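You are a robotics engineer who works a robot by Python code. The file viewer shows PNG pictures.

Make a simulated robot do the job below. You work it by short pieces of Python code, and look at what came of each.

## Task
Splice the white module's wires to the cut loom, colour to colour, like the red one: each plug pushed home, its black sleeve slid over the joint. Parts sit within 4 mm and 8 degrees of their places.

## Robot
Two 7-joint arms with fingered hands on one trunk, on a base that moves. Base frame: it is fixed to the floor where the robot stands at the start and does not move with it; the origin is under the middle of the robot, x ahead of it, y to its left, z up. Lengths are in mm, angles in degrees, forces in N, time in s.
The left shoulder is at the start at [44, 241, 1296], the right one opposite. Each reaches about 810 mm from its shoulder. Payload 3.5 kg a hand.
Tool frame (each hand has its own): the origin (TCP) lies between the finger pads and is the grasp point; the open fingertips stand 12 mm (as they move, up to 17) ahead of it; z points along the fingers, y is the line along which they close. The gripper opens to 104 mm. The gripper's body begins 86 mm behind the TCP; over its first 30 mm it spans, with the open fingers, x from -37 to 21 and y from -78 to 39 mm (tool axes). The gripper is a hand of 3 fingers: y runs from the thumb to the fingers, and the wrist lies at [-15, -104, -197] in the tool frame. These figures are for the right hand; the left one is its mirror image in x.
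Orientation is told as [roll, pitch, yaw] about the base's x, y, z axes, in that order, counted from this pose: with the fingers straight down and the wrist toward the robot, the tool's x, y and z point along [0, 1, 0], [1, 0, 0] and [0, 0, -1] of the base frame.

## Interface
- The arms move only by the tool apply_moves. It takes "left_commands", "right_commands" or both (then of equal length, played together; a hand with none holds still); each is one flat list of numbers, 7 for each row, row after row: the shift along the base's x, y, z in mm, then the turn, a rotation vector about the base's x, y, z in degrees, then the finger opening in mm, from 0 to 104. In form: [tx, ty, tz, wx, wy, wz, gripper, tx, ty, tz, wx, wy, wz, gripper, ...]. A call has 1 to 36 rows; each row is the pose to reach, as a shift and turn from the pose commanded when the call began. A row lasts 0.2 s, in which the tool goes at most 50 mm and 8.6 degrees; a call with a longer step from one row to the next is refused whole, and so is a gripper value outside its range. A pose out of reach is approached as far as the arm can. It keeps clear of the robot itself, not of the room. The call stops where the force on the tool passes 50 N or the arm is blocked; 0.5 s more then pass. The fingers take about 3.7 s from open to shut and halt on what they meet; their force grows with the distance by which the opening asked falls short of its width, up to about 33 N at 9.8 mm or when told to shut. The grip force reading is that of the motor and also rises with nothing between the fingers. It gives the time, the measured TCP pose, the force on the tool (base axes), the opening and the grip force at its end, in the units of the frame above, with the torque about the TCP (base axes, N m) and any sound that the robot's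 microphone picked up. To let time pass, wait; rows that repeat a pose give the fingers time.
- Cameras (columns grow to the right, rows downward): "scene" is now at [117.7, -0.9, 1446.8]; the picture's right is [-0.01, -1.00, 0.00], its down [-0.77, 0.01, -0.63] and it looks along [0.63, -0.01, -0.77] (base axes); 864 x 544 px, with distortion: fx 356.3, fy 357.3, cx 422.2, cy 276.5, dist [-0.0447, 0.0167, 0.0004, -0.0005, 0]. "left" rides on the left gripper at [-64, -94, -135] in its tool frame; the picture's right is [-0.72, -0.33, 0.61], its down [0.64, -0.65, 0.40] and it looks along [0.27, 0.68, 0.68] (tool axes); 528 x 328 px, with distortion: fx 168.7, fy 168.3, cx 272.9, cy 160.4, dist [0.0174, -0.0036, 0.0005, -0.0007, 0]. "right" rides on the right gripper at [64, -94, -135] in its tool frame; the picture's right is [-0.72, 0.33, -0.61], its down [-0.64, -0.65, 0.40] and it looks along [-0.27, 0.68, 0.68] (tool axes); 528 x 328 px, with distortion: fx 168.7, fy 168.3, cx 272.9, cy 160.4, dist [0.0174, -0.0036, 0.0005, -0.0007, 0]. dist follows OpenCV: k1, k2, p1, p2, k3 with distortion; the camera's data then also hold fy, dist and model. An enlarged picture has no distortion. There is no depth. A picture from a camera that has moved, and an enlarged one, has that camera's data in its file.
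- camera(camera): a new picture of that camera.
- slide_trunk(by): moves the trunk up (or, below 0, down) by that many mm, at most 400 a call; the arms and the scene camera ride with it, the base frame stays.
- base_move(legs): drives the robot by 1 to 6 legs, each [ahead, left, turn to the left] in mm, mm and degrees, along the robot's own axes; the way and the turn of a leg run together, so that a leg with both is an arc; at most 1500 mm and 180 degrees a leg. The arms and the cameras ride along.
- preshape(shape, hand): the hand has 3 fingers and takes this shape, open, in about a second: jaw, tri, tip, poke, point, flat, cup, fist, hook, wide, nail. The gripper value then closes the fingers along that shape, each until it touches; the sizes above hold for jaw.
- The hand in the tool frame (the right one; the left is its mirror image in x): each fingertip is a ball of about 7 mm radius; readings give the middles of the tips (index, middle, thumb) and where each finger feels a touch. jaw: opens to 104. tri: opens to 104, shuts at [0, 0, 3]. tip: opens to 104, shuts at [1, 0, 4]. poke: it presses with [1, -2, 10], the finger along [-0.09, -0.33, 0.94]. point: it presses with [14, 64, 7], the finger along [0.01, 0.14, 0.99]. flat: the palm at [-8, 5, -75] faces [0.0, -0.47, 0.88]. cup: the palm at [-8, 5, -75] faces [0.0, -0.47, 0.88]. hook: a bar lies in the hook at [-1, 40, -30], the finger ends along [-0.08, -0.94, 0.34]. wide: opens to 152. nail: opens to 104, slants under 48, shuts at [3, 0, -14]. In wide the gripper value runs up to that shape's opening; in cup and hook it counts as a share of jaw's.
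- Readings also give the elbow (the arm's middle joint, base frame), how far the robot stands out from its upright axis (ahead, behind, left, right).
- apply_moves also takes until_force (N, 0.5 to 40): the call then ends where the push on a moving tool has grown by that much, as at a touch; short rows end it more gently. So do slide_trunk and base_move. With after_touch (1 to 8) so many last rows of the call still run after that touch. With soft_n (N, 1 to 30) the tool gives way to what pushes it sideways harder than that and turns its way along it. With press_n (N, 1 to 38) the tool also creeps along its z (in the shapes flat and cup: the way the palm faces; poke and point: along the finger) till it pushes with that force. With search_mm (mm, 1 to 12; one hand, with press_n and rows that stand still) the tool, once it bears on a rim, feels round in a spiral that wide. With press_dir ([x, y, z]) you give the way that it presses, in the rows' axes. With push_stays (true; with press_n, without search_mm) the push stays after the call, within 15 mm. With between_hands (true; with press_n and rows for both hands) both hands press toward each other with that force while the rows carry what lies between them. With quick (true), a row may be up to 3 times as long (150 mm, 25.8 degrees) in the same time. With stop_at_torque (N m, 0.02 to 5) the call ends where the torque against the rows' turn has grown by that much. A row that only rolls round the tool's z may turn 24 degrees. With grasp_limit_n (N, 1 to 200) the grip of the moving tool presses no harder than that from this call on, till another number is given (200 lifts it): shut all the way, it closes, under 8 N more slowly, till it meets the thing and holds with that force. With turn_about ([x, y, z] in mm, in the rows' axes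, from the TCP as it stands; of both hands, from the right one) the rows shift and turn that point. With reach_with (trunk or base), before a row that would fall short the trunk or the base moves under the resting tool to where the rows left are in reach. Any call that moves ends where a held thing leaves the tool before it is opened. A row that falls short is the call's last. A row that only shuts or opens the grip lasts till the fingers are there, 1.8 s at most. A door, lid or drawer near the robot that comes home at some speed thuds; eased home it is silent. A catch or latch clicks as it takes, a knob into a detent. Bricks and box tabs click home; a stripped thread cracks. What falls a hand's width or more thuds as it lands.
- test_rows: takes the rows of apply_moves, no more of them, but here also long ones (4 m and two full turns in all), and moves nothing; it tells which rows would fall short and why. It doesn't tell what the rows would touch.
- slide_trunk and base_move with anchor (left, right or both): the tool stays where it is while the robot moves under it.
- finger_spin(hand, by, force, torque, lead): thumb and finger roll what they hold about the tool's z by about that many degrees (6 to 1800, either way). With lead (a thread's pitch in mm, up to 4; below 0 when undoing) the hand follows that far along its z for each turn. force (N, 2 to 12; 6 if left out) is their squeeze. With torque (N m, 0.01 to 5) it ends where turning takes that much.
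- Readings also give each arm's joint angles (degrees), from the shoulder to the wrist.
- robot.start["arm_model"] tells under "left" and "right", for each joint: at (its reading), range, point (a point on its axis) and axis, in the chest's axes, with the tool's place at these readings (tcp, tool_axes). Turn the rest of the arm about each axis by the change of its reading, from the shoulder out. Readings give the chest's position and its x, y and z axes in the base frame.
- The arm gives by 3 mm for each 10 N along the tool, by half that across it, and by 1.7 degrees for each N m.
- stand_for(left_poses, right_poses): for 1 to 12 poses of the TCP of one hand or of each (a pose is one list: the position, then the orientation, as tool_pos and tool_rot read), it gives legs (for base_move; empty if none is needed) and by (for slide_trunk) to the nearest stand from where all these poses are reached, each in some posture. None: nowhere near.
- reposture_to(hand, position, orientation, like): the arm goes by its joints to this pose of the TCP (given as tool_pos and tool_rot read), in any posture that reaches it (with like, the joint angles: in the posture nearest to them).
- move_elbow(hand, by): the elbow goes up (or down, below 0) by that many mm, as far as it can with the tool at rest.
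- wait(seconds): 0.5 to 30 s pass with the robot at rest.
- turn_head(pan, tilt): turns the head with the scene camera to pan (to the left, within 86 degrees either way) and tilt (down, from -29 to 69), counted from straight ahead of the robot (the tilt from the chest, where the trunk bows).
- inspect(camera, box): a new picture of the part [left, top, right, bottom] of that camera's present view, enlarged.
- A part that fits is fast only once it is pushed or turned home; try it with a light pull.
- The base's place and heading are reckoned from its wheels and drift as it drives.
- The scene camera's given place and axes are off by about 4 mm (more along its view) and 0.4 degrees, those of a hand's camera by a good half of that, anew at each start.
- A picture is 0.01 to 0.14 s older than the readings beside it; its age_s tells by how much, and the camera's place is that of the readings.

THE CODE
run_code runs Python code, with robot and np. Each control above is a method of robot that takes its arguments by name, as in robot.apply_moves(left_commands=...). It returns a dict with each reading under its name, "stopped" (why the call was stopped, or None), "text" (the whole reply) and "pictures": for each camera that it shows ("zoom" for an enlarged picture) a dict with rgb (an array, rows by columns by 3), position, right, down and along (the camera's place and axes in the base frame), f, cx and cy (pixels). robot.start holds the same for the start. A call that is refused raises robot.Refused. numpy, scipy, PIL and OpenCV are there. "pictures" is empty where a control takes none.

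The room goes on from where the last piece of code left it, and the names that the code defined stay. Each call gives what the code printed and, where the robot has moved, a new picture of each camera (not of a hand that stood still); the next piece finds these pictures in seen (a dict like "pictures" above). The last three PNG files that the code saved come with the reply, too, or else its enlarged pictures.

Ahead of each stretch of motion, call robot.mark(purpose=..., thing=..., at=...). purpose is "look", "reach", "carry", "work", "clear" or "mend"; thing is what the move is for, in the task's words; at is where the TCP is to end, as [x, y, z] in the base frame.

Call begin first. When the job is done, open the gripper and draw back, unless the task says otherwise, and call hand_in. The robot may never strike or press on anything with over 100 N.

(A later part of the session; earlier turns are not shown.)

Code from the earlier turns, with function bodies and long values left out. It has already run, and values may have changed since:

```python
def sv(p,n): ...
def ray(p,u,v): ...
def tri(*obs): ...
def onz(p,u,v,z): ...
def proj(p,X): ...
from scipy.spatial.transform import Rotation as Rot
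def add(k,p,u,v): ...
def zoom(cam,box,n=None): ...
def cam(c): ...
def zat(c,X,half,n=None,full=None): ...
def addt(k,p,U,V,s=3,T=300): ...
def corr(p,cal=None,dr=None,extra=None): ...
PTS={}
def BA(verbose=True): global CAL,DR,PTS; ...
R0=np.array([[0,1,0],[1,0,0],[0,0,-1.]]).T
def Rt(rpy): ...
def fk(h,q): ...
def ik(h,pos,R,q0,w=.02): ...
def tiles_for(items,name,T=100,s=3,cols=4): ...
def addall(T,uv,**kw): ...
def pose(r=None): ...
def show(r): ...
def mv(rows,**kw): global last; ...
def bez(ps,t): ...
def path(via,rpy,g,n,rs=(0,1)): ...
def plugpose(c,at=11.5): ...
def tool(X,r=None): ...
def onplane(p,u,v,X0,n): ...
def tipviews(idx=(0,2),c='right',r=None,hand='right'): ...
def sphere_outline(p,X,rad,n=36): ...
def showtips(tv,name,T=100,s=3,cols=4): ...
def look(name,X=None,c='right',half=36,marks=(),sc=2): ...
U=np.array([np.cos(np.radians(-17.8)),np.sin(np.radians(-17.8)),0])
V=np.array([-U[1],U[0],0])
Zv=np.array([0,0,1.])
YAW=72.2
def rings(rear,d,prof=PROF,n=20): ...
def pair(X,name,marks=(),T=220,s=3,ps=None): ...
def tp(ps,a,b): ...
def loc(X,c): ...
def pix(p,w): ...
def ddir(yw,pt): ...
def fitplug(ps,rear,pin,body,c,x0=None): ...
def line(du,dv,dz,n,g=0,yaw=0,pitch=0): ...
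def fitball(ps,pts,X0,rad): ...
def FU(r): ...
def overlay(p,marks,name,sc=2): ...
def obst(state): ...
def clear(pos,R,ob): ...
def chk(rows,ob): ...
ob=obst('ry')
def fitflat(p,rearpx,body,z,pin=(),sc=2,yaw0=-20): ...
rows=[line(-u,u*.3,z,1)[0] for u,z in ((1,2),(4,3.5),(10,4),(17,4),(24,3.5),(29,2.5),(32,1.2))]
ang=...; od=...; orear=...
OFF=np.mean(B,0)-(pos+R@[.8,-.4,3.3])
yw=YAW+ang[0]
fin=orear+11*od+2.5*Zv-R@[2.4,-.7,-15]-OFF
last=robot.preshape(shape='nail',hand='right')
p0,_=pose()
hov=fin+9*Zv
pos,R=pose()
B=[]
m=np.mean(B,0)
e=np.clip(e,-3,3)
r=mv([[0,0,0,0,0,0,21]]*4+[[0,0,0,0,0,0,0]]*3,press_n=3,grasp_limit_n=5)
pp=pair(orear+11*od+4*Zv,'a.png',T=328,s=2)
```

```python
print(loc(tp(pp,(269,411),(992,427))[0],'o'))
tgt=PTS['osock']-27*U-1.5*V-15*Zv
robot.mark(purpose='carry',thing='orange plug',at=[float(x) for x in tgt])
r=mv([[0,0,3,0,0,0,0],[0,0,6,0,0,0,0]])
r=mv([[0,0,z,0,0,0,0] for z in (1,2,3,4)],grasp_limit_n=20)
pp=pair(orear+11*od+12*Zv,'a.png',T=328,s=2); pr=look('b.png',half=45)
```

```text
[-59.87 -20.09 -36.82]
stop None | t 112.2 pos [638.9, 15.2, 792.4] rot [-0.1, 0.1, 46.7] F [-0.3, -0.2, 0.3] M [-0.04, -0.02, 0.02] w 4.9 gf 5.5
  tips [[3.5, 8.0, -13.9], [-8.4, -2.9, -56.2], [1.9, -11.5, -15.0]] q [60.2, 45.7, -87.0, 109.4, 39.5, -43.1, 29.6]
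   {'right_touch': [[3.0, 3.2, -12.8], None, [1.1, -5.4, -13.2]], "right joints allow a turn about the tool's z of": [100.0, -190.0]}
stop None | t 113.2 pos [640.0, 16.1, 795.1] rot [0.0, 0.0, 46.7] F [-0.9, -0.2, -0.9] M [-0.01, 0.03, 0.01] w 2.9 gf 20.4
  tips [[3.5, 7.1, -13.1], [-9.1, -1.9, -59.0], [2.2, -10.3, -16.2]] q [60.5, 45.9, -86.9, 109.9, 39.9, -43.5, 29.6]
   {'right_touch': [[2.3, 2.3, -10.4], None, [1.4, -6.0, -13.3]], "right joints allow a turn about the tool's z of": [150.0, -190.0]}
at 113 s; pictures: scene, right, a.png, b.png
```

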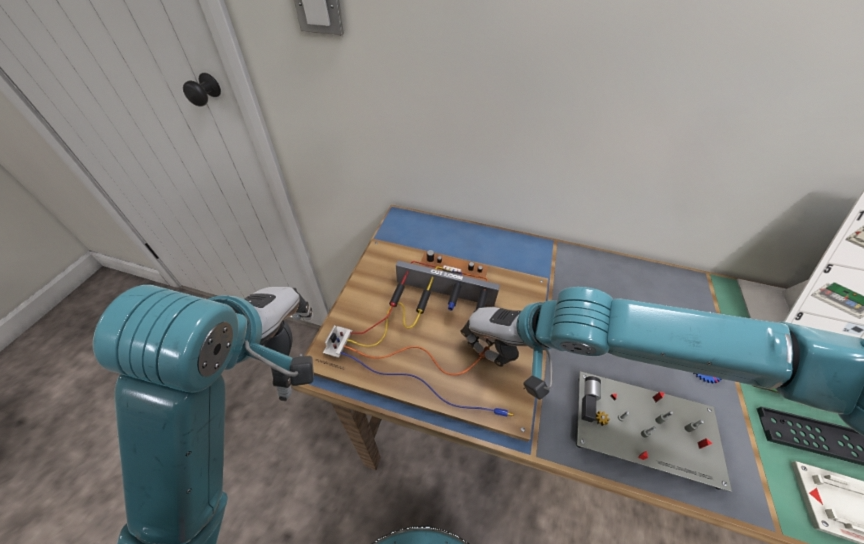

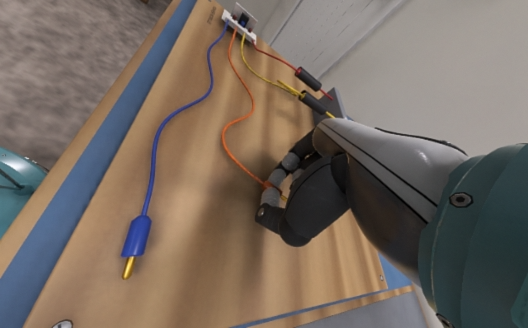

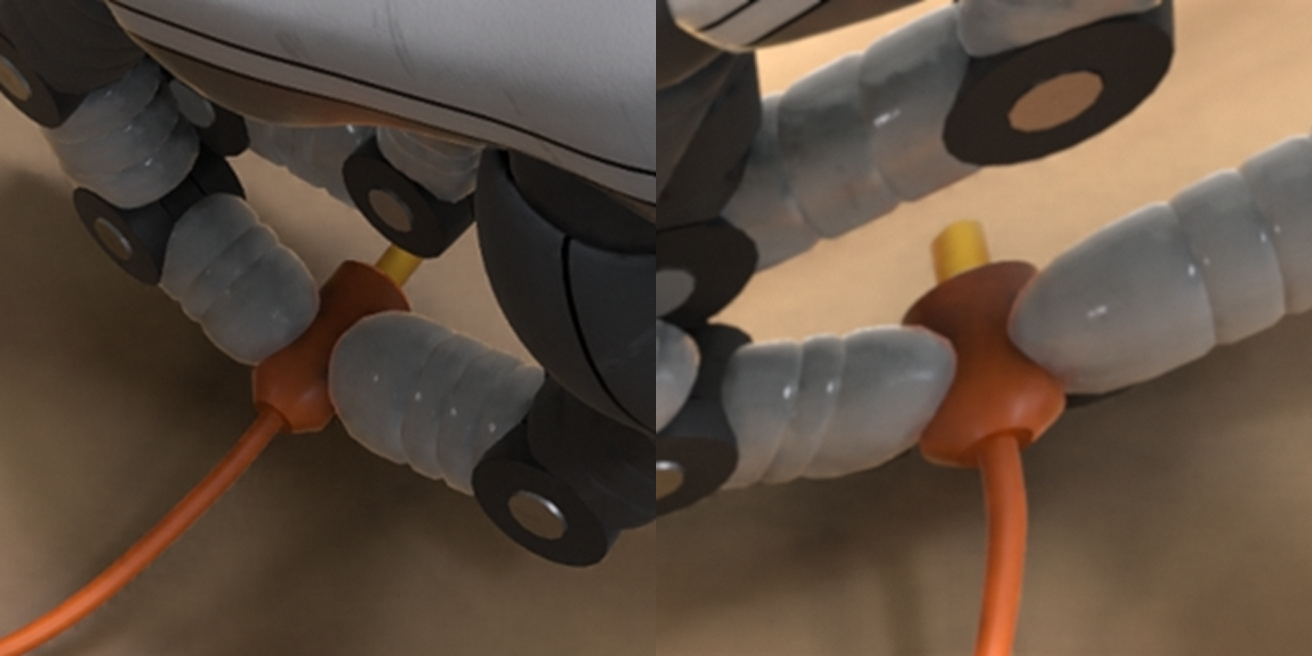

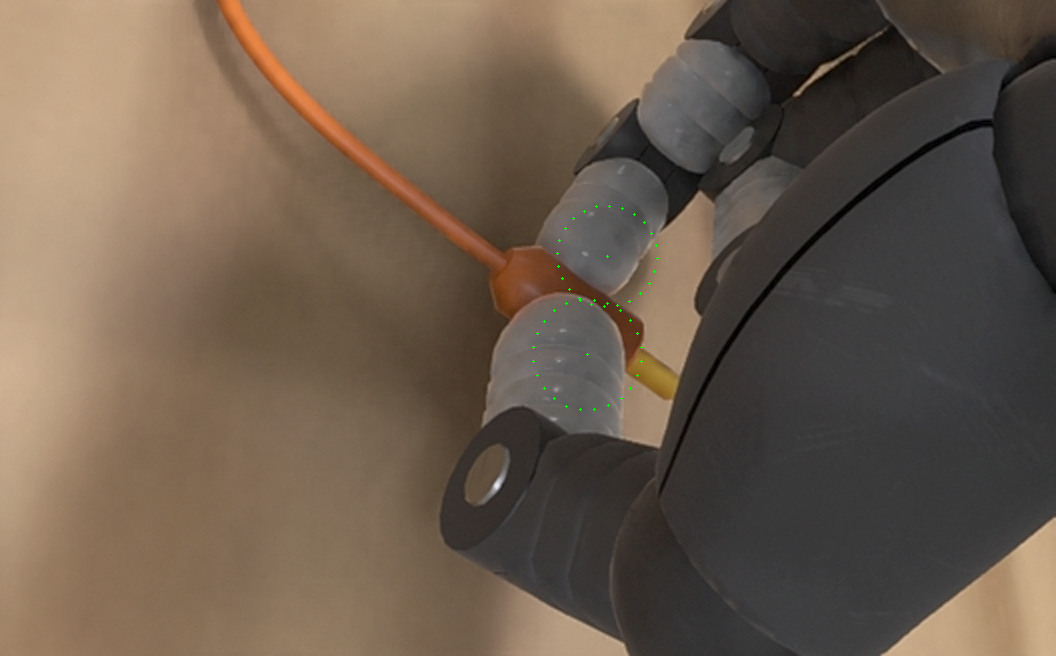

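```python
rear,d,ang=fitplug(pp,[(272,418),(1000,444)],[[(376,262),(390,246),(421,258),(403,284)],[(932,245),(986,240),(965,220)]],[[(253,372),(341,268),(322,429),(409,305),(358,261)],[(903,325),(921,450),(1064,400),(1020,262)]],'o')
def align(rear,d,ang,c,u_tip,OFF):
    p0,Ra=pose(); ax=np.cross(d,Zv); ax/=np.linalg.norm(ax)
    dR=(Rot.from_rotvec(np.radians(-ang[0])*Zv)*Rot.from_rotvec(np.radians(-ang[1])*ax)).as_matrix()
    tip=rear+31.7*d; newp=PTS[c+'sock']+u_tip*U+.2*Zv-dR@(tip-p0-OFF)-OFF
    return newp,Rot.from_matrix(dR@Ra@R0.T).as_euler('xyz',degrees=True)
OFF=-2.5*U+2*V+3.5*Zv
tgt,rpy=align(rear,d,ang,'o',-5,OFF); print(loc(tgt,'o'),rpy)
if abs(rpy[0])<8 and abs(rpy[2]-72)<10:
    p0,_=pose(); rows=path([p0+20*Zv,tgt-14*U,tgt],rpy,0,10,rs=(0,.9)); chk(rows[-2:],ob)
    r=mv(rows)
    pp=pair(PTS['osock']-16*U,'a.png',marks=rings(PTS['osock'],U,[(0,5)])); pr=look('b.png',half=45); ph=pair(pose()[0]+20*Zv,'c.png',T=328,s=2)
```

```text
rear [-60.28 -20.6  -29.25] [0.02, 0.02]
res [-0.42  0.5   0.57  0.23 -1.35 -0.12 -0.44 -1.2   0.26 -0.4  -0.32 -0.95  0.82 -0.27  0.18  0.42 -0.91  1.11 -1.08 -2.68]
rear [-60.24 -20.52 -29.47] tip [-31.34 -33.03 -28.67] yaw,pitch [-23.39   1.46]
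[-18.22  -0.2  -15.5 ] [ 1.46  0.05 70.09]
[-20.85  -0.52 -15.61] {'mid': 14.3, 'palm': 54.9, 'idx': 12.8, 'th': 12.7}
[-18.22  -0.2  -15.5 ] {'mid': 14.2, 'palm': 55.0, 'idx': 10.2, 'th': 10.0}
stop None | t 115.6 pos [668.3, 34.6, 823.1] rot [1.5, 0.0, 70.1] F [1.2, 0.0, -1.4] M [-0.01, 0.01, 0.02] w 3.0 gf 20.1
  tips [[3.5, 7.1, -13.1], [-9.1, -1.9, -59.0], [2.2, -10.3, -16.2]] q [74.2, 40.3, -93.3, 95.9, 82.9, -38.6, -18.1]
   {'right_touch': [[1.8, 3.0, -11.0], None, [2.4, -5.8, -12.1]], "right joints allow a turn about the tool's z of": [180.0, -150.0]}
at 116 s; pictures: scene, right, a.png, b.png, c.png
```

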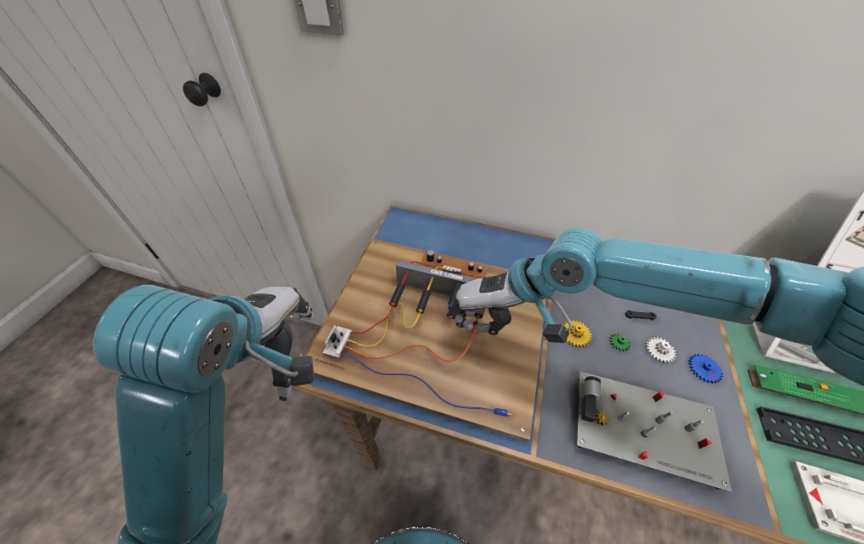

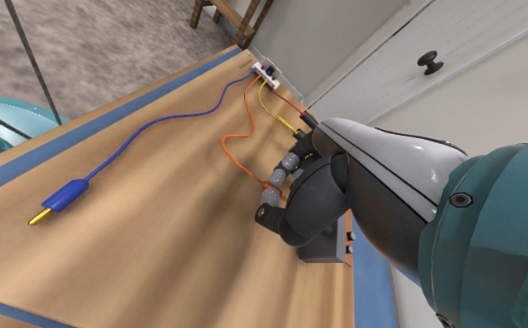

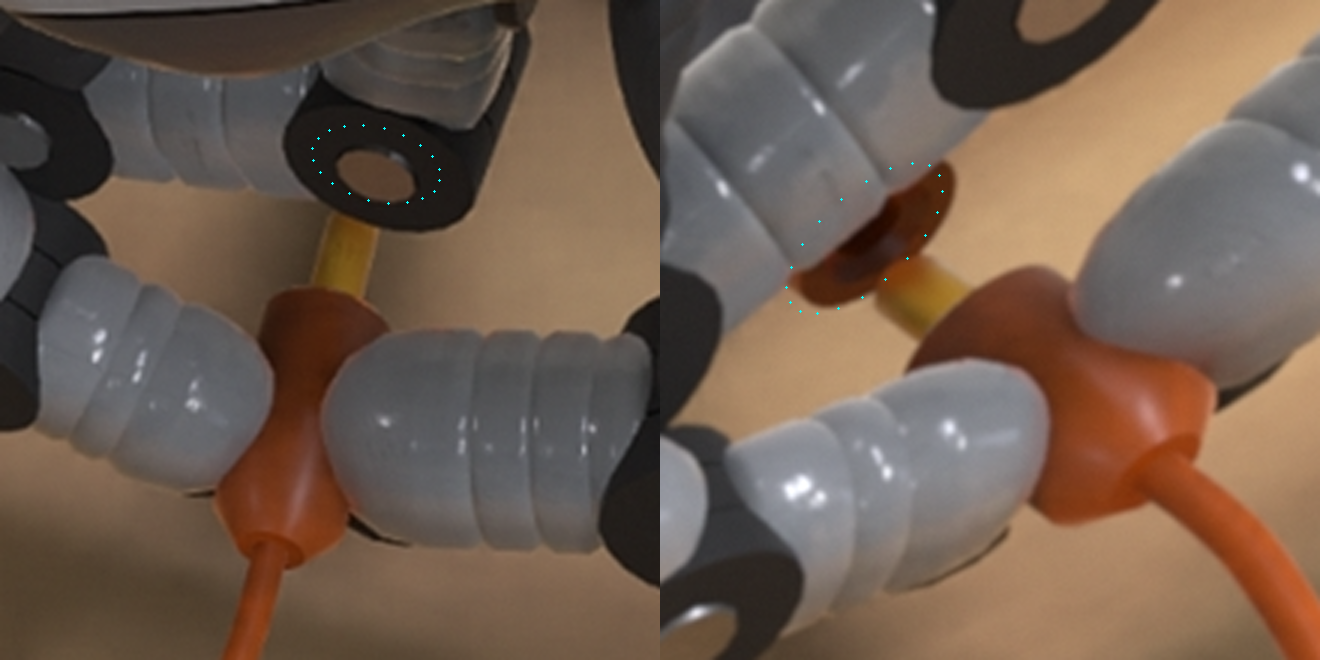

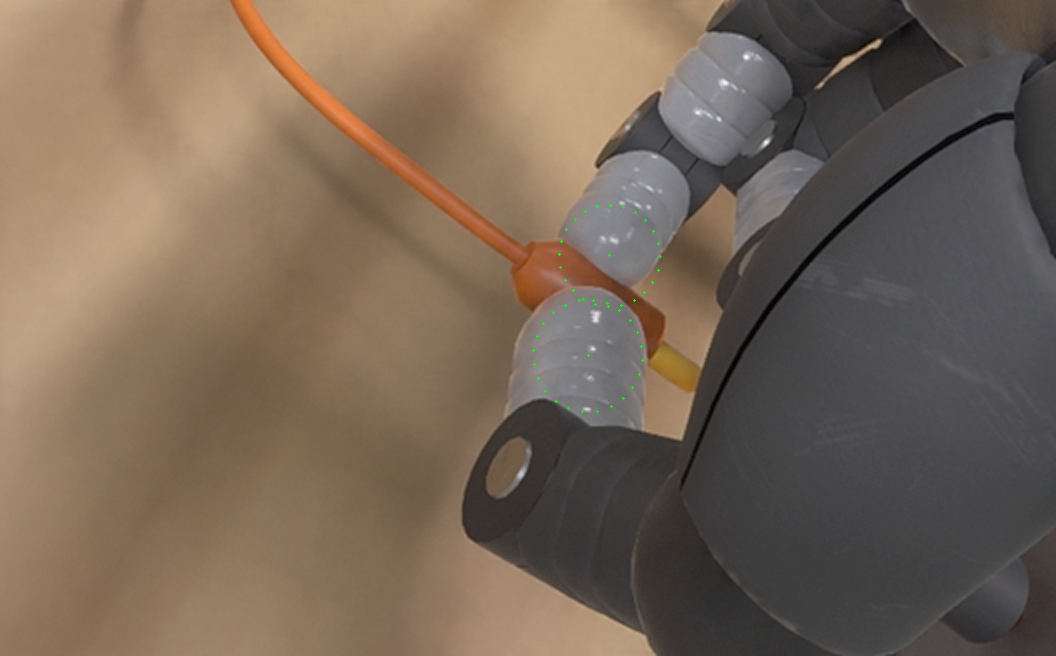

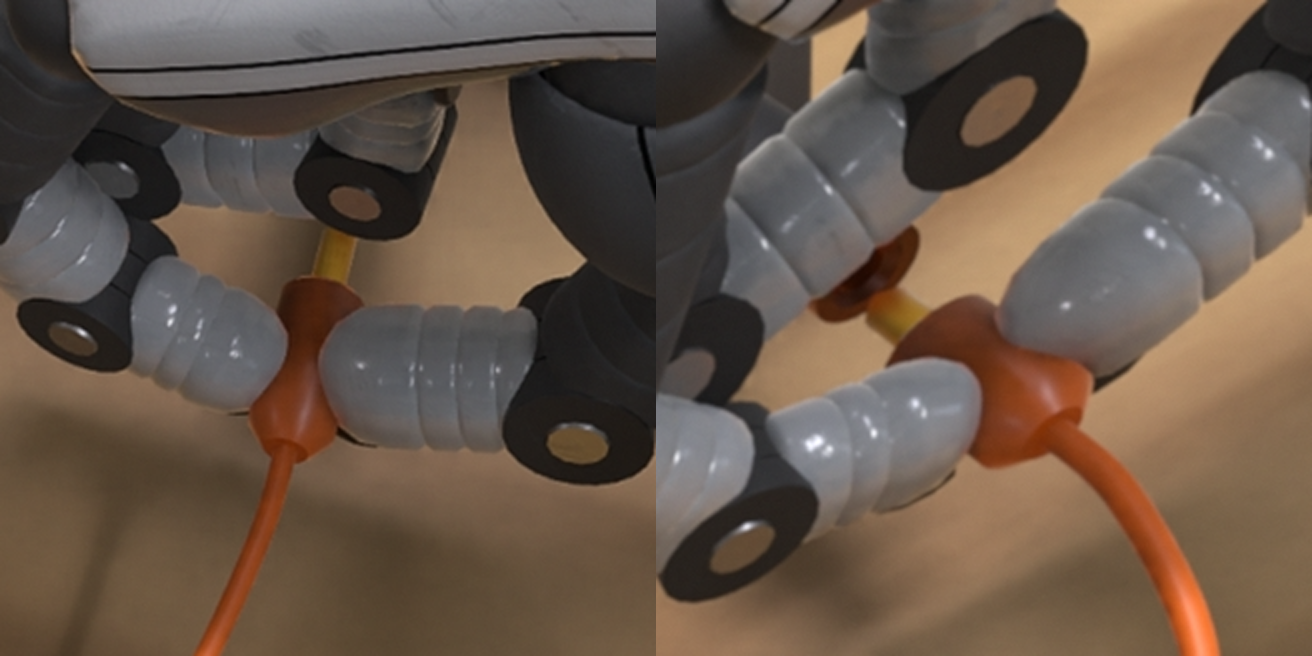

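```python
def shiftpp(pp,a,b):
    for p,s in zip(pp,(a,b)): p['cx']+=s[0]/p['s']; p['cy']+=s[1]/p['s']
shiftpp(pp,(-1.5,2),(11,-5))
rear,d,ang=fitplug(pp,[(269,551),(1161,469)],[[(313,278),(329,222),(377,235),(363,290)],[(878,303),(915,337),(922,255),(960,283),(890,270)]],[[(261,325),(216,496),(348,528),(389,334),(315,288)],[(1215,395),(1060,523),(1034,502),(1040,266),(910,360)]],'o')
for nm,a,b in (('iDIP',(72,338),(742,547)),('mDIP',(354,203),(998,111)),('mPIP',(112,181),(680,378))):
    X,e=tp(ph,a,b); print(nm,loc(X,'o')-loc(rear+11*d,'o'),e)
q=corr(pr); q['position']=q['position']+OFF
X,e=tri((corr(ph[0]),*pix(ph[0],(577,442))),(q,508/2,466/2)); print('tIP',loc(X,'o')-loc(rear+11*d,'o'),e)
X,e=tri((corr(ph[0]),*pix(ph[0],(286,451))),(q,521/2,257/2)); print('rear',loc(X,'o')-loc(rear+11*d,'o'),e)
p=zat('scene',pose()[0]+30*Zv,36,'a.png',full=corr(cam('scene'))); pl=zat('left',pose()[0]+30*Zv+25*V,36,'b.png',full=corr(cam('left'))); ps_=p
```

```text
rear [-35.2    0.53  -1.41] [0.11, 0.11]
res [ 0.47  0.92  0.26 -0.16  0.34  0.11 -0.11 -0.2   0.44 -0.78 -0.32 -0.46  0.23 -0.13 -0.44  1.36 -1.05  0.31 -0.56  0.43 -0.36 -0.53 -0.78]
rear [-35.14   0.47  -1.62] tip [-3.64  0.49 -1.59] yaw,pitch [0.03 0.04]
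iDIP [-6.86 26.13  4.75] [0.27, 0.27]
mDIP [ 3.92 -1.24 29.51] [0.23, 0.23]
mPIP [ 5.39 25.75 19.93] [0.03, 0.03]
tIP [ -7.46 -31.08  10.13] [0.96, 0.96]
rear [-12.56  -0.32   0.79] [1.02, 1.02]
at 116 s; pictures: a.png, b.png
```

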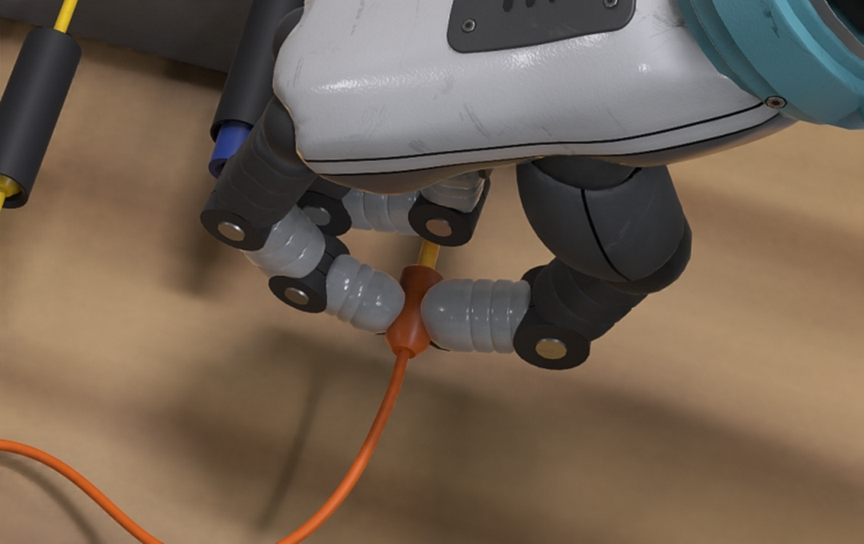

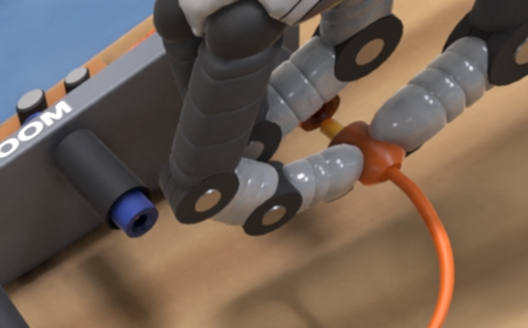

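```python
X,e=tri((corr(ps_),231,231),(corr(pl),207,201)); print('iPIP',loc(X,'o')-loc(rear+11*d,'o'),e)
robot.mark(purpose='work',thing='orange plug',at=[float(x) for x in pose()[0]+14*U+1.7*Zv])
rows=[line(u,-.45*k,1.7*k,1)[0] for u,k in ((.5,.7),(1.5,1),(3,1),(4.5,1),(6,1),(7,1))]
r=mv(rows,until_force=3); print(FU(r))
pp=pair(PTS['osock']-12*U,'a.png',marks=rings(PTS['osock'],U,[(0,5)])); pr=look('b.png',half=36)
```

```text
iPIP [-6.74 42.55 23.63] [0.27, 0.27]
stop None | t 117.1 pos [674.7, 33.4, 824.6] rot [1.5, 0.0, 70.0] F [-1.9, -0.4, -1.0] M [0.04, -0.05, -0.01] w 2.6 gf 19.9
  tips [[3.5, 7.1, -13.1], [-9.1, -1.9, -59.0], [2.8, -9.8, -15.2]] q [74.3, 40.1, -92.8, 94.6, 84.3, -39.1, -19.6]
   {'right_touch': [[3.5, 3.0, -10.7], None, [2.2, -5.7, -12.5]], "right joints allow a turn about the tool's z of": [180.0, -140.0]}
[-1.69 -0.96 -1.  ]
at 117 s; pictures: scene, right, a.png, b.png
```

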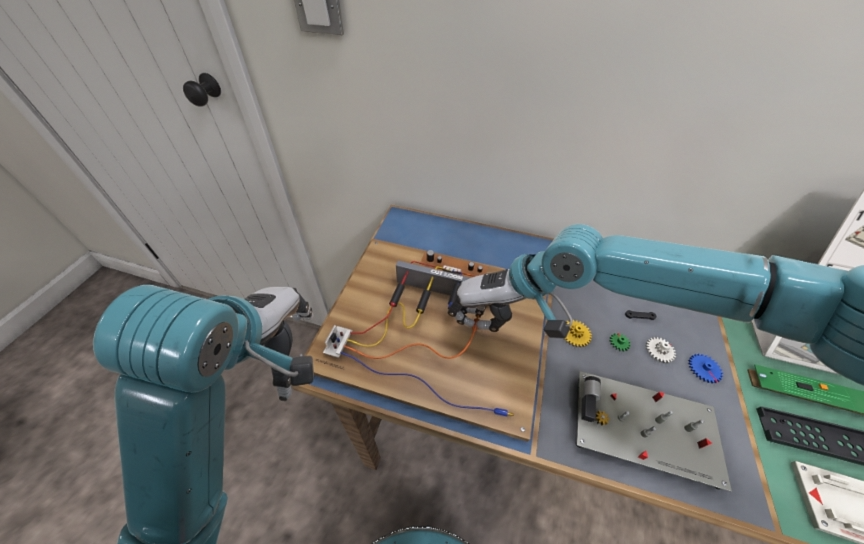

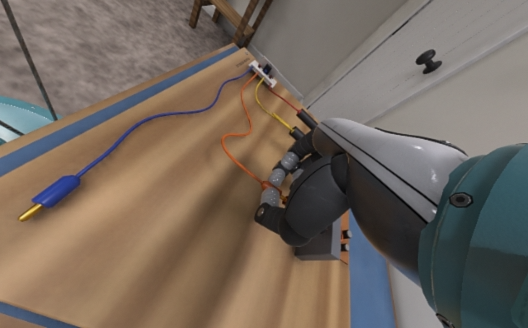

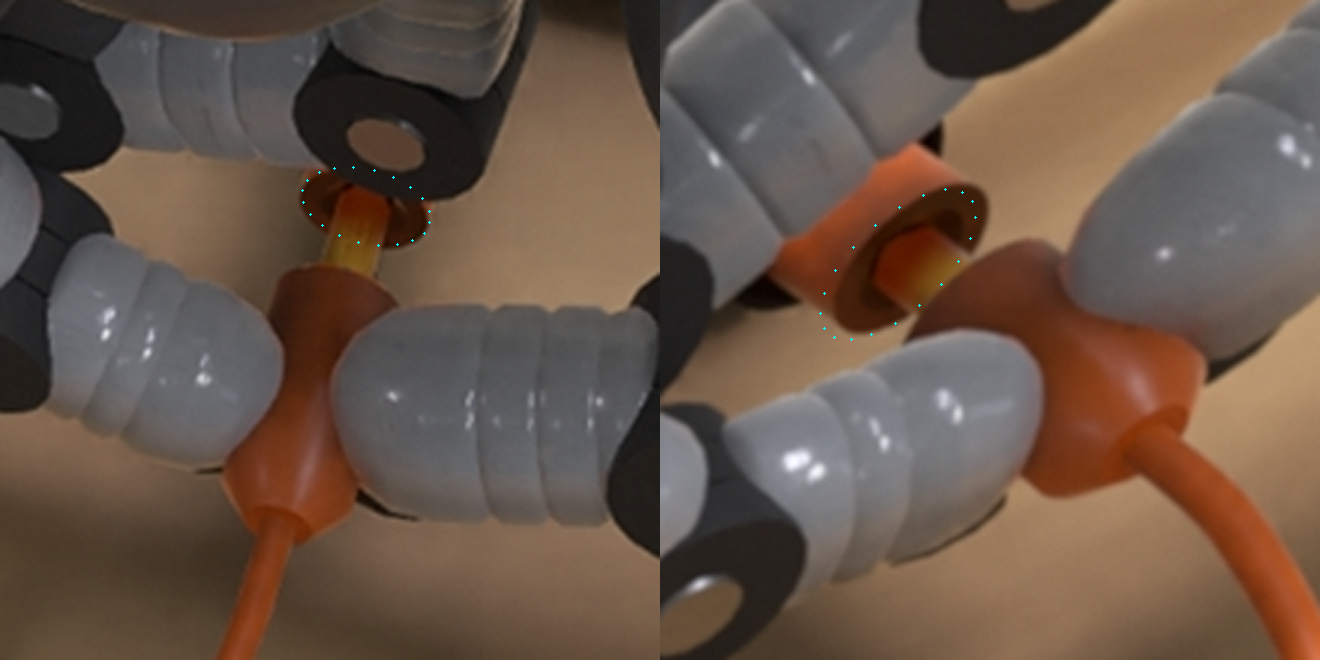

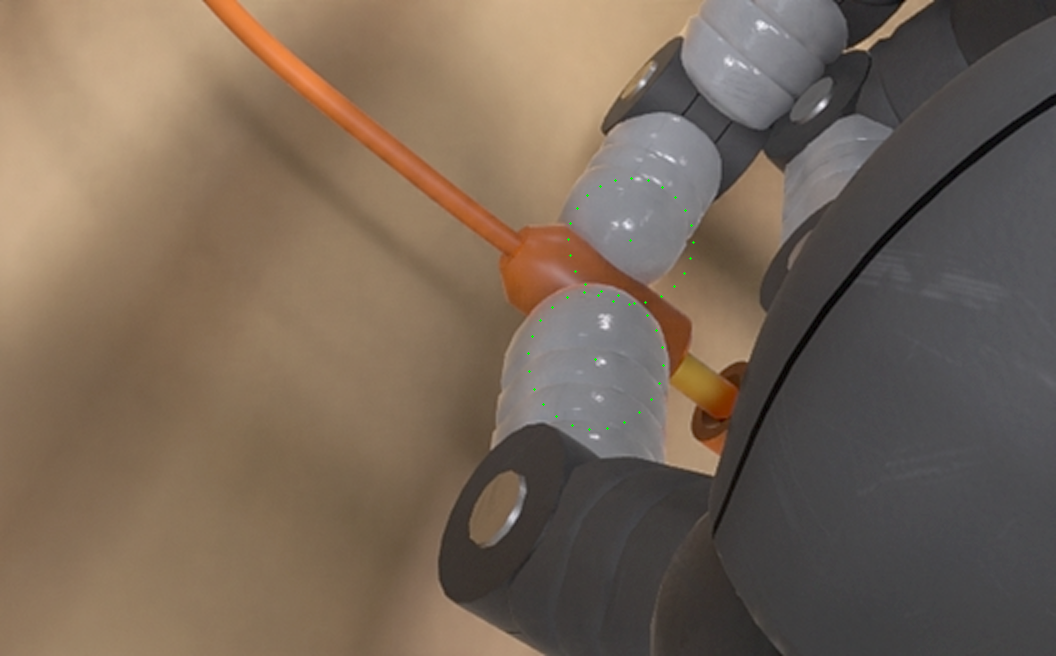

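```python
shiftpp(pp,(-2,2),(13,-6))
rear,d,ang=fitplug(pp,[(277,526),(1152,441)],[[(324,255),(336,202),(389,211),(374,270)],[(874,281),(905,309),(935,229),(964,249)]],[[(273,295),(223,474),(356,504),(396,303),(322,266)],[(1205,368),(1052,496),(1024,473),(1038,239),(912,330)]],'o')
```

```text
rear [-30.06   0.46   0.14] [0.09, 0.09]
res [ 0.39  0.73  0.08  0.75  0.7   0.6  -0.17 -0.03  0.57 -0.8  -0.97 -0.45  0.73  1.73  1.34  1.4   1.73 -0.99  0.49 -0.07 -0.31 -1.11]
rear [-29.87   0.36  -0.26] tip [1.63 0.07 0.01] yaw,pitch [-0.53  0.5 ]
at 117 s; pictures: none, as the robot has not moved
```

```python
r=mv(line(9,-.6,.1,8),until_force=10); print(FU(r))
pp=pair(PTS['osock']-10*U,'a.png',marks=rings(PTS['osock'],U,[(0,5)])); pr=look('b.png',half=36)
```

```text
stop None | t 118.9 pos [678.9, 31.7, 825.4] rot [1.7, 0.1, 70.3] F [-8.7, 3.7, -0.7] M [-0.09, -0.1, -0.03] w 2.5 gf 20.2
  tips [[3.5, 7.1, -13.1], [-9.1, -1.9, -59.0], [2.3, -9.7, -15.1]] q [74.2, 39.6, -92.2, 92.9, 86.1, -39.6, -22.0]
   {'right_touch': [[3.6, 2.8, -12.1], None, [3.0, -5.8, -12.8]], "right joints allow a turn about the tool's z of": [190.0, -140.0]}
[-9.41  0.86 -0.7 ]
at 119 s; pictures: scene, right, a.png, b.png
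```

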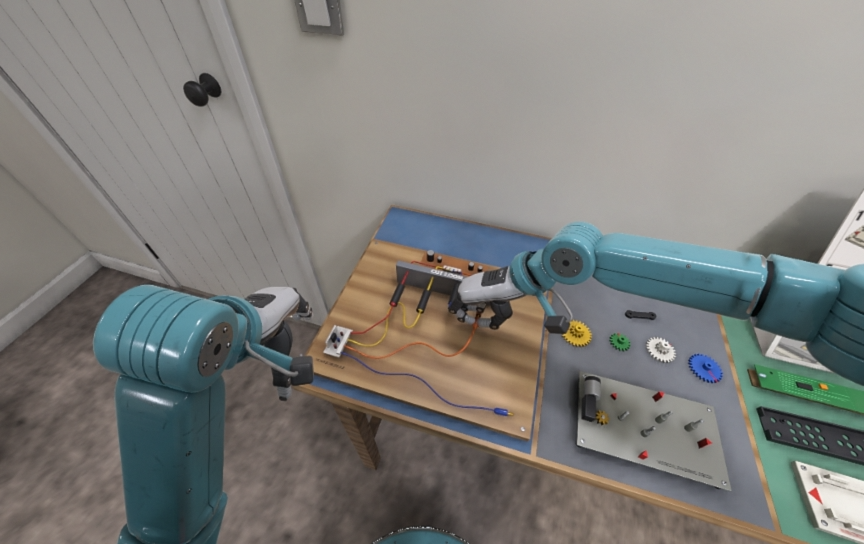

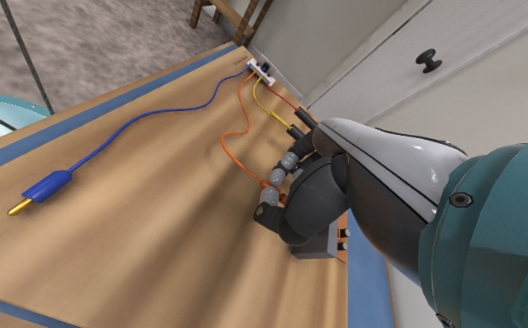

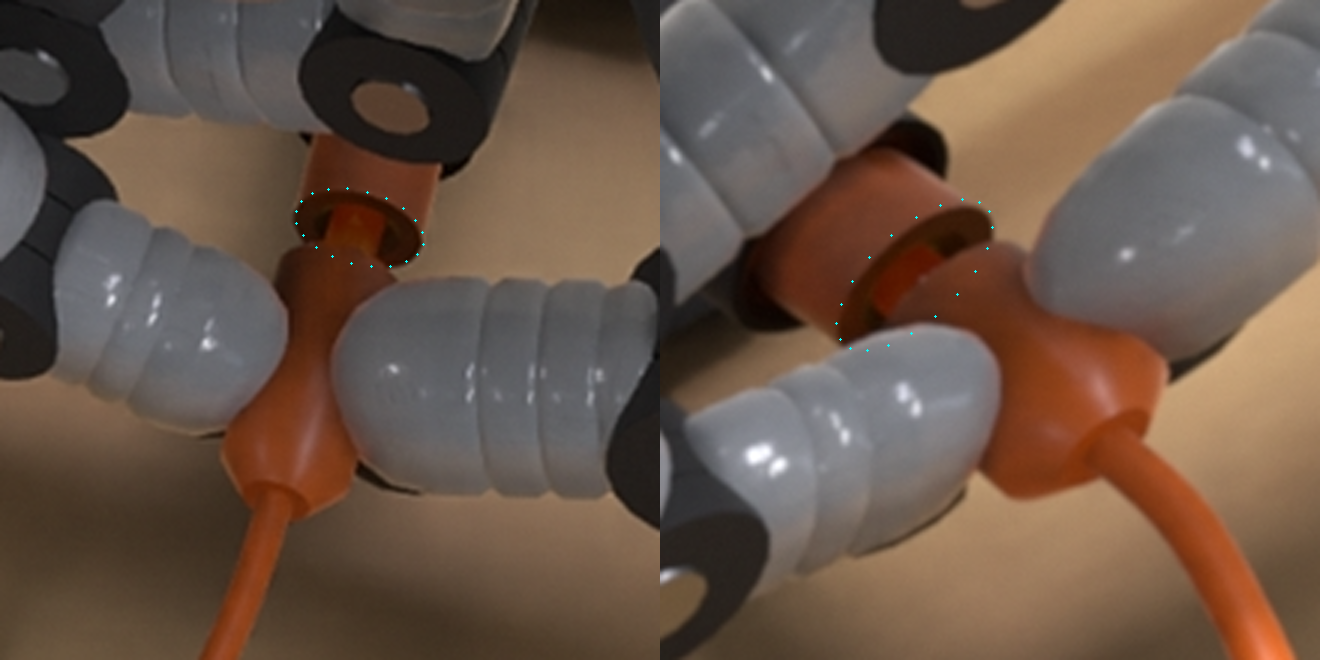

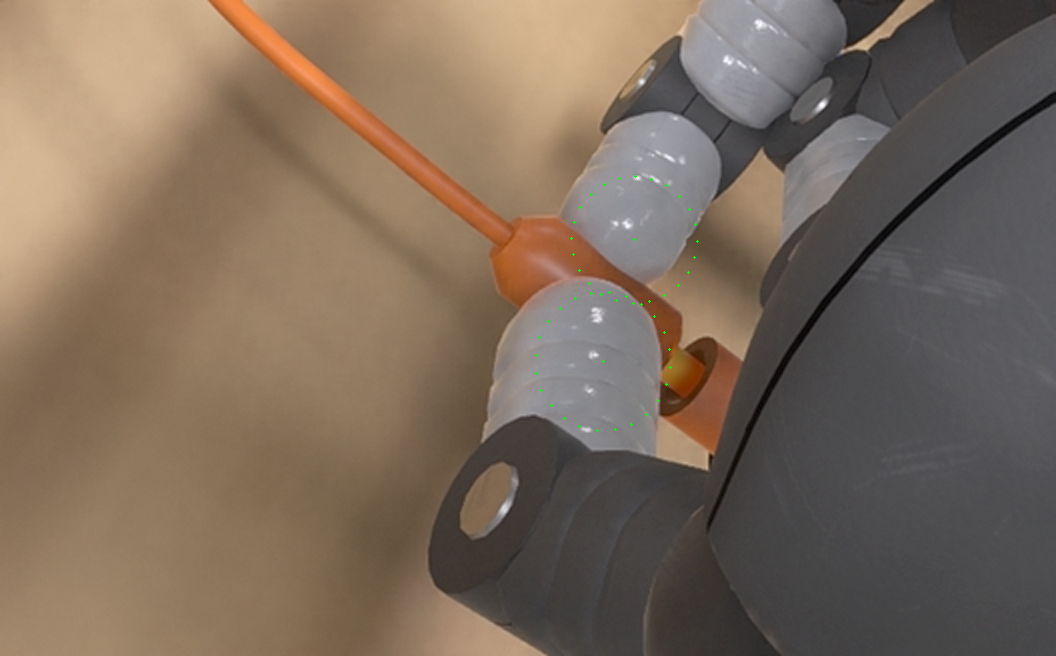

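```python
shiftpp(pp,(-2,2),(2,3))
rr=loc(tp(pp,(275,500),(1113,440))[0],'o'); print(rr)
dv=float(np.clip(-rr[1]*.7,-1,1)); dz=float(np.clip((.3-rr[2])*.6,-1,1))
rows=[line(u,dv*min(1,u/2)-.08*u,dz*min(1,u/2),1)[0] for u in np.arange(1,8.1,1)]
r=mv(rows,until_force=8); print(FU(r))
pp=pair(PTS['osock']-10*U,'a.png',marks=rings(PTS['osock'],U,[(0,5)])); pr=look('b.png',half=36)
```

```text
[-25.93   0.95   0.05]
stop None | t 120.8 pos [684.8, 30.0, 825.5] rot [1.8, 0.1, 70.6] F [-14.0, 6.1, 2.0] M [-0.09, -0.12, 0.0] w 2.6 gf 19.7
  tips [[3.5, 7.1, -13.1], [-9.1, -1.9, -59.0], [4.5, -10.5, -15.1]] q [74.1, 39.1, -91.7, 91.3, 87.8, -40.1, -24.2]
   {'right_touch': [[1.8, 2.0, -10.8], None, [3.8, -6.3, -14.0]], "right joints allow a turn about the tool's z of": [190.0, -100.0], 'heard': 'snap'}
[-15.19   1.53   2.  ]
at 121 s; pictures: scene, right, a.png, b.png
```

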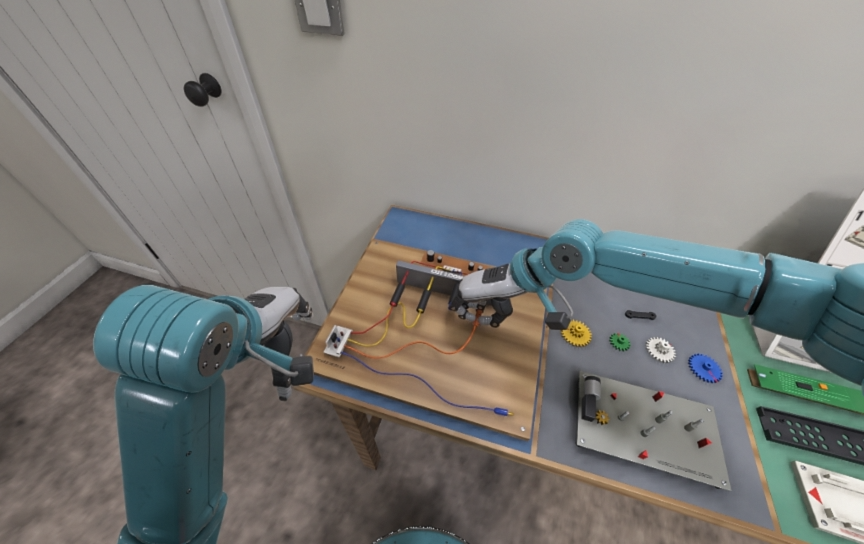

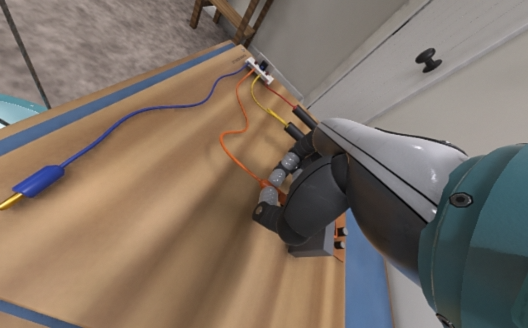

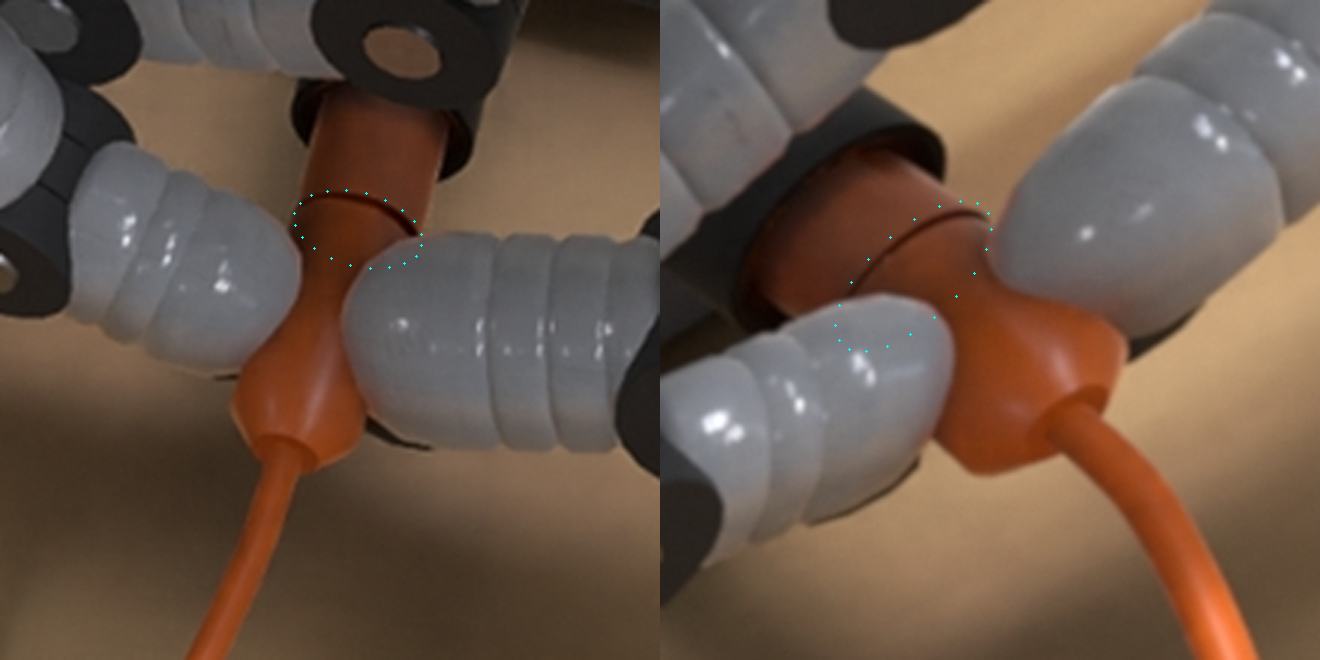

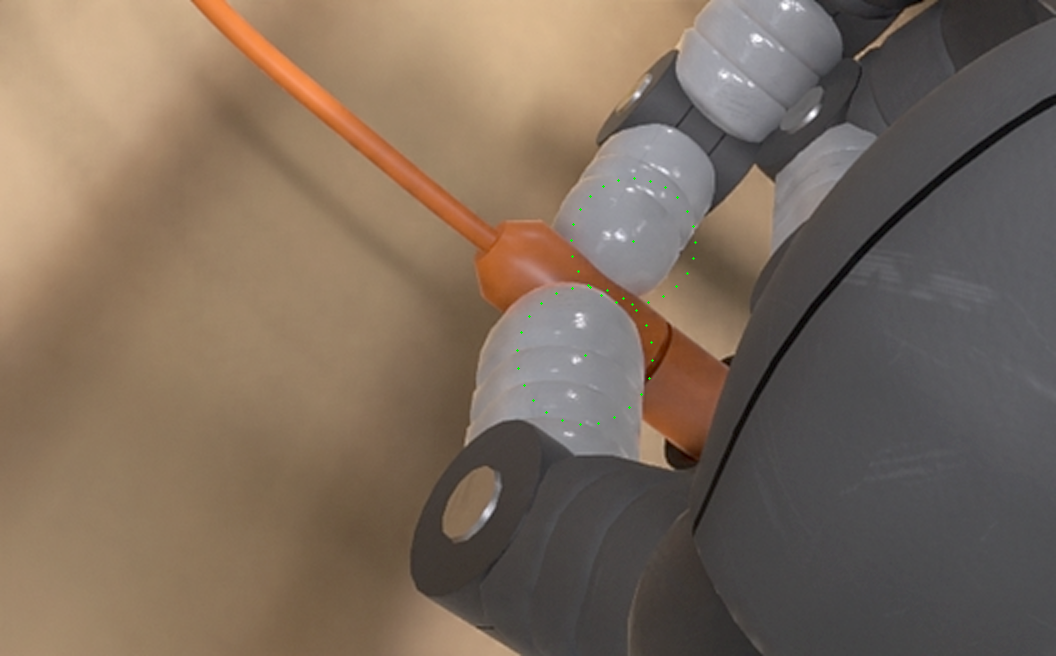

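```python
rows=line(-11,1.2,.2,4); r=mv(rows+[rows[-1]]*2); print(FU(r))
pp=pair(PTS['osock']-10*U,'a.png',marks=rings(PTS['osock'],U,[(0,5)])); pr=look('b.png',half=36); print(loc(pose()[0],'o'))
```

```text
stop None | t 122.1 pos [682.4, 30.4, 827.7] rot [1.5, 0.0, 70.1] F [2.2, -0.4, -0.9] M [-0.02, 0.04, -0.01] w 2.3 gf 20.1
  tips [[4.0, 7.8, -12.5], [-9.1, -1.9, -59.0], [2.9, -10.6, -16.1]] q [74.2, 39.7, -91.8, 92.9, 85.9, -39.7, -21.9]
   {'left_mean force': [-0.12, -0.22, 0.1], 'right_mean force': [1.95, 1.0, -0.86], 'right_touch': [[0.8, 3.0, -9.7], None, [2.9, -6.1, -13.7]], "right joints allow a turn about the tool's z of": [190.0, -140.0]}
[ 1.55  1.55 -0.86]
[ -6.08  -0.76 -12.16]
at 122 s; pictures: scene, a.png, b.png
```

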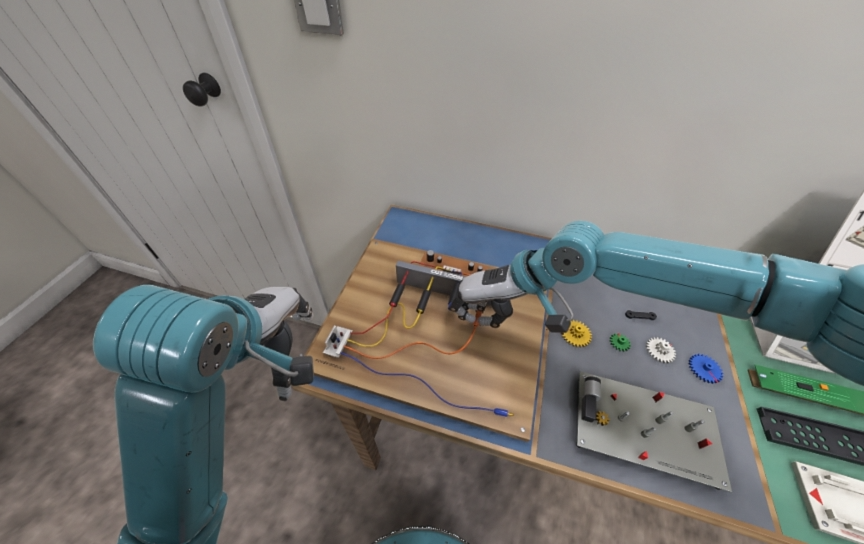

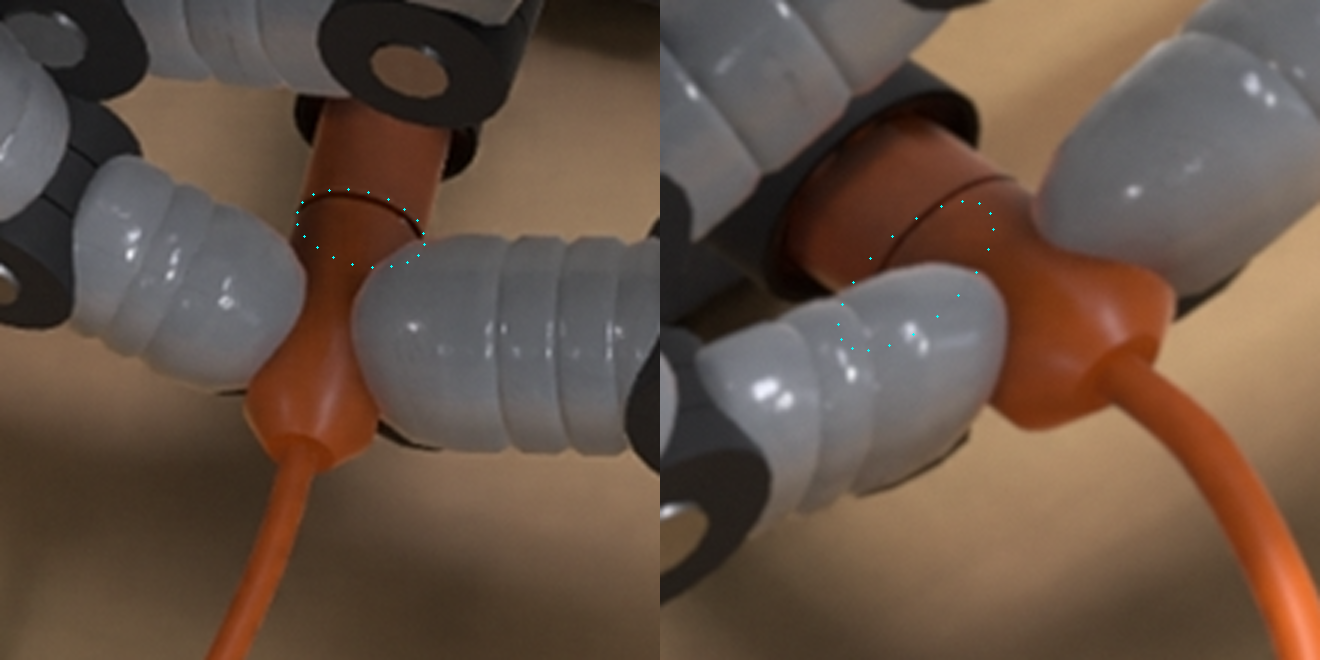

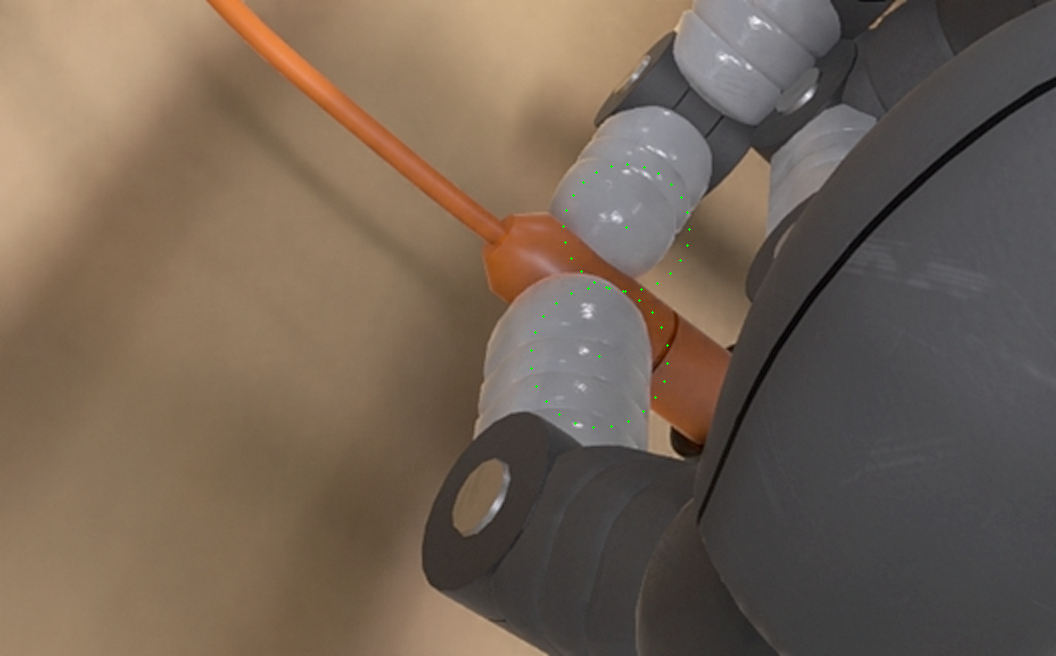

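```python
robot.mark(purpose='reach',thing='black sleeve of the orange wire',at=[float(x) for x in pose()[0]+31*U+2.5*V-2.5*Zv])
def rowf(u,v,z,roll,g,yaw=0,pitch=0): return np.r_[u*U+v*V+z*Zv,roll*U+yaw*Zv-pitch*V,g]
rows=[rowf(.7,0,0,0,22)]*2+[rowf(1,-.2,-.7,3,22),rowf(3,-.5,-1.8,8,22,1,.5),rowf(9,-.6,-2.6,12,22,2,1),rowf(18,-.6,-2.6,12,22,2,1),rowf(27,-.6,-2.6,12,22,2,1),rowf(32,-.6,-2.6,12,22,2,1)]
r=mv(rows,turn_about=[0,0,14.5])
pp=pair(PTS['osock']+10*U,'a.png',marks=rings(PTS['osock'],U,[(0,5)]),T=320,s=2); pr=look('b.png',half=50); print(loc(pose()[0],'o'))
```

```text
stop None | t 124.9 pos [712.7, 23.7, 824.8] rot [0.9, -11.8, 72.4] F [-0.2, 0.8, 0.3] M [0.01, -0.01, 0.03] w 22.9 gf 0.1
  tips [[3.5, 19.4, -13.7], [-9.2, -3.5, -47.9], [1.5, -19.4, -15.5]] q [65.2, 40.7, -81.2, 83.6, 105.4, -36.5, -51.4]
   {"right joints allow a turn about the tool's z of": [10.0, -130.0]}
[ 24.82   2.12 -15.06]
at 125 s; pictures: scene, right, a.png, b.png
```

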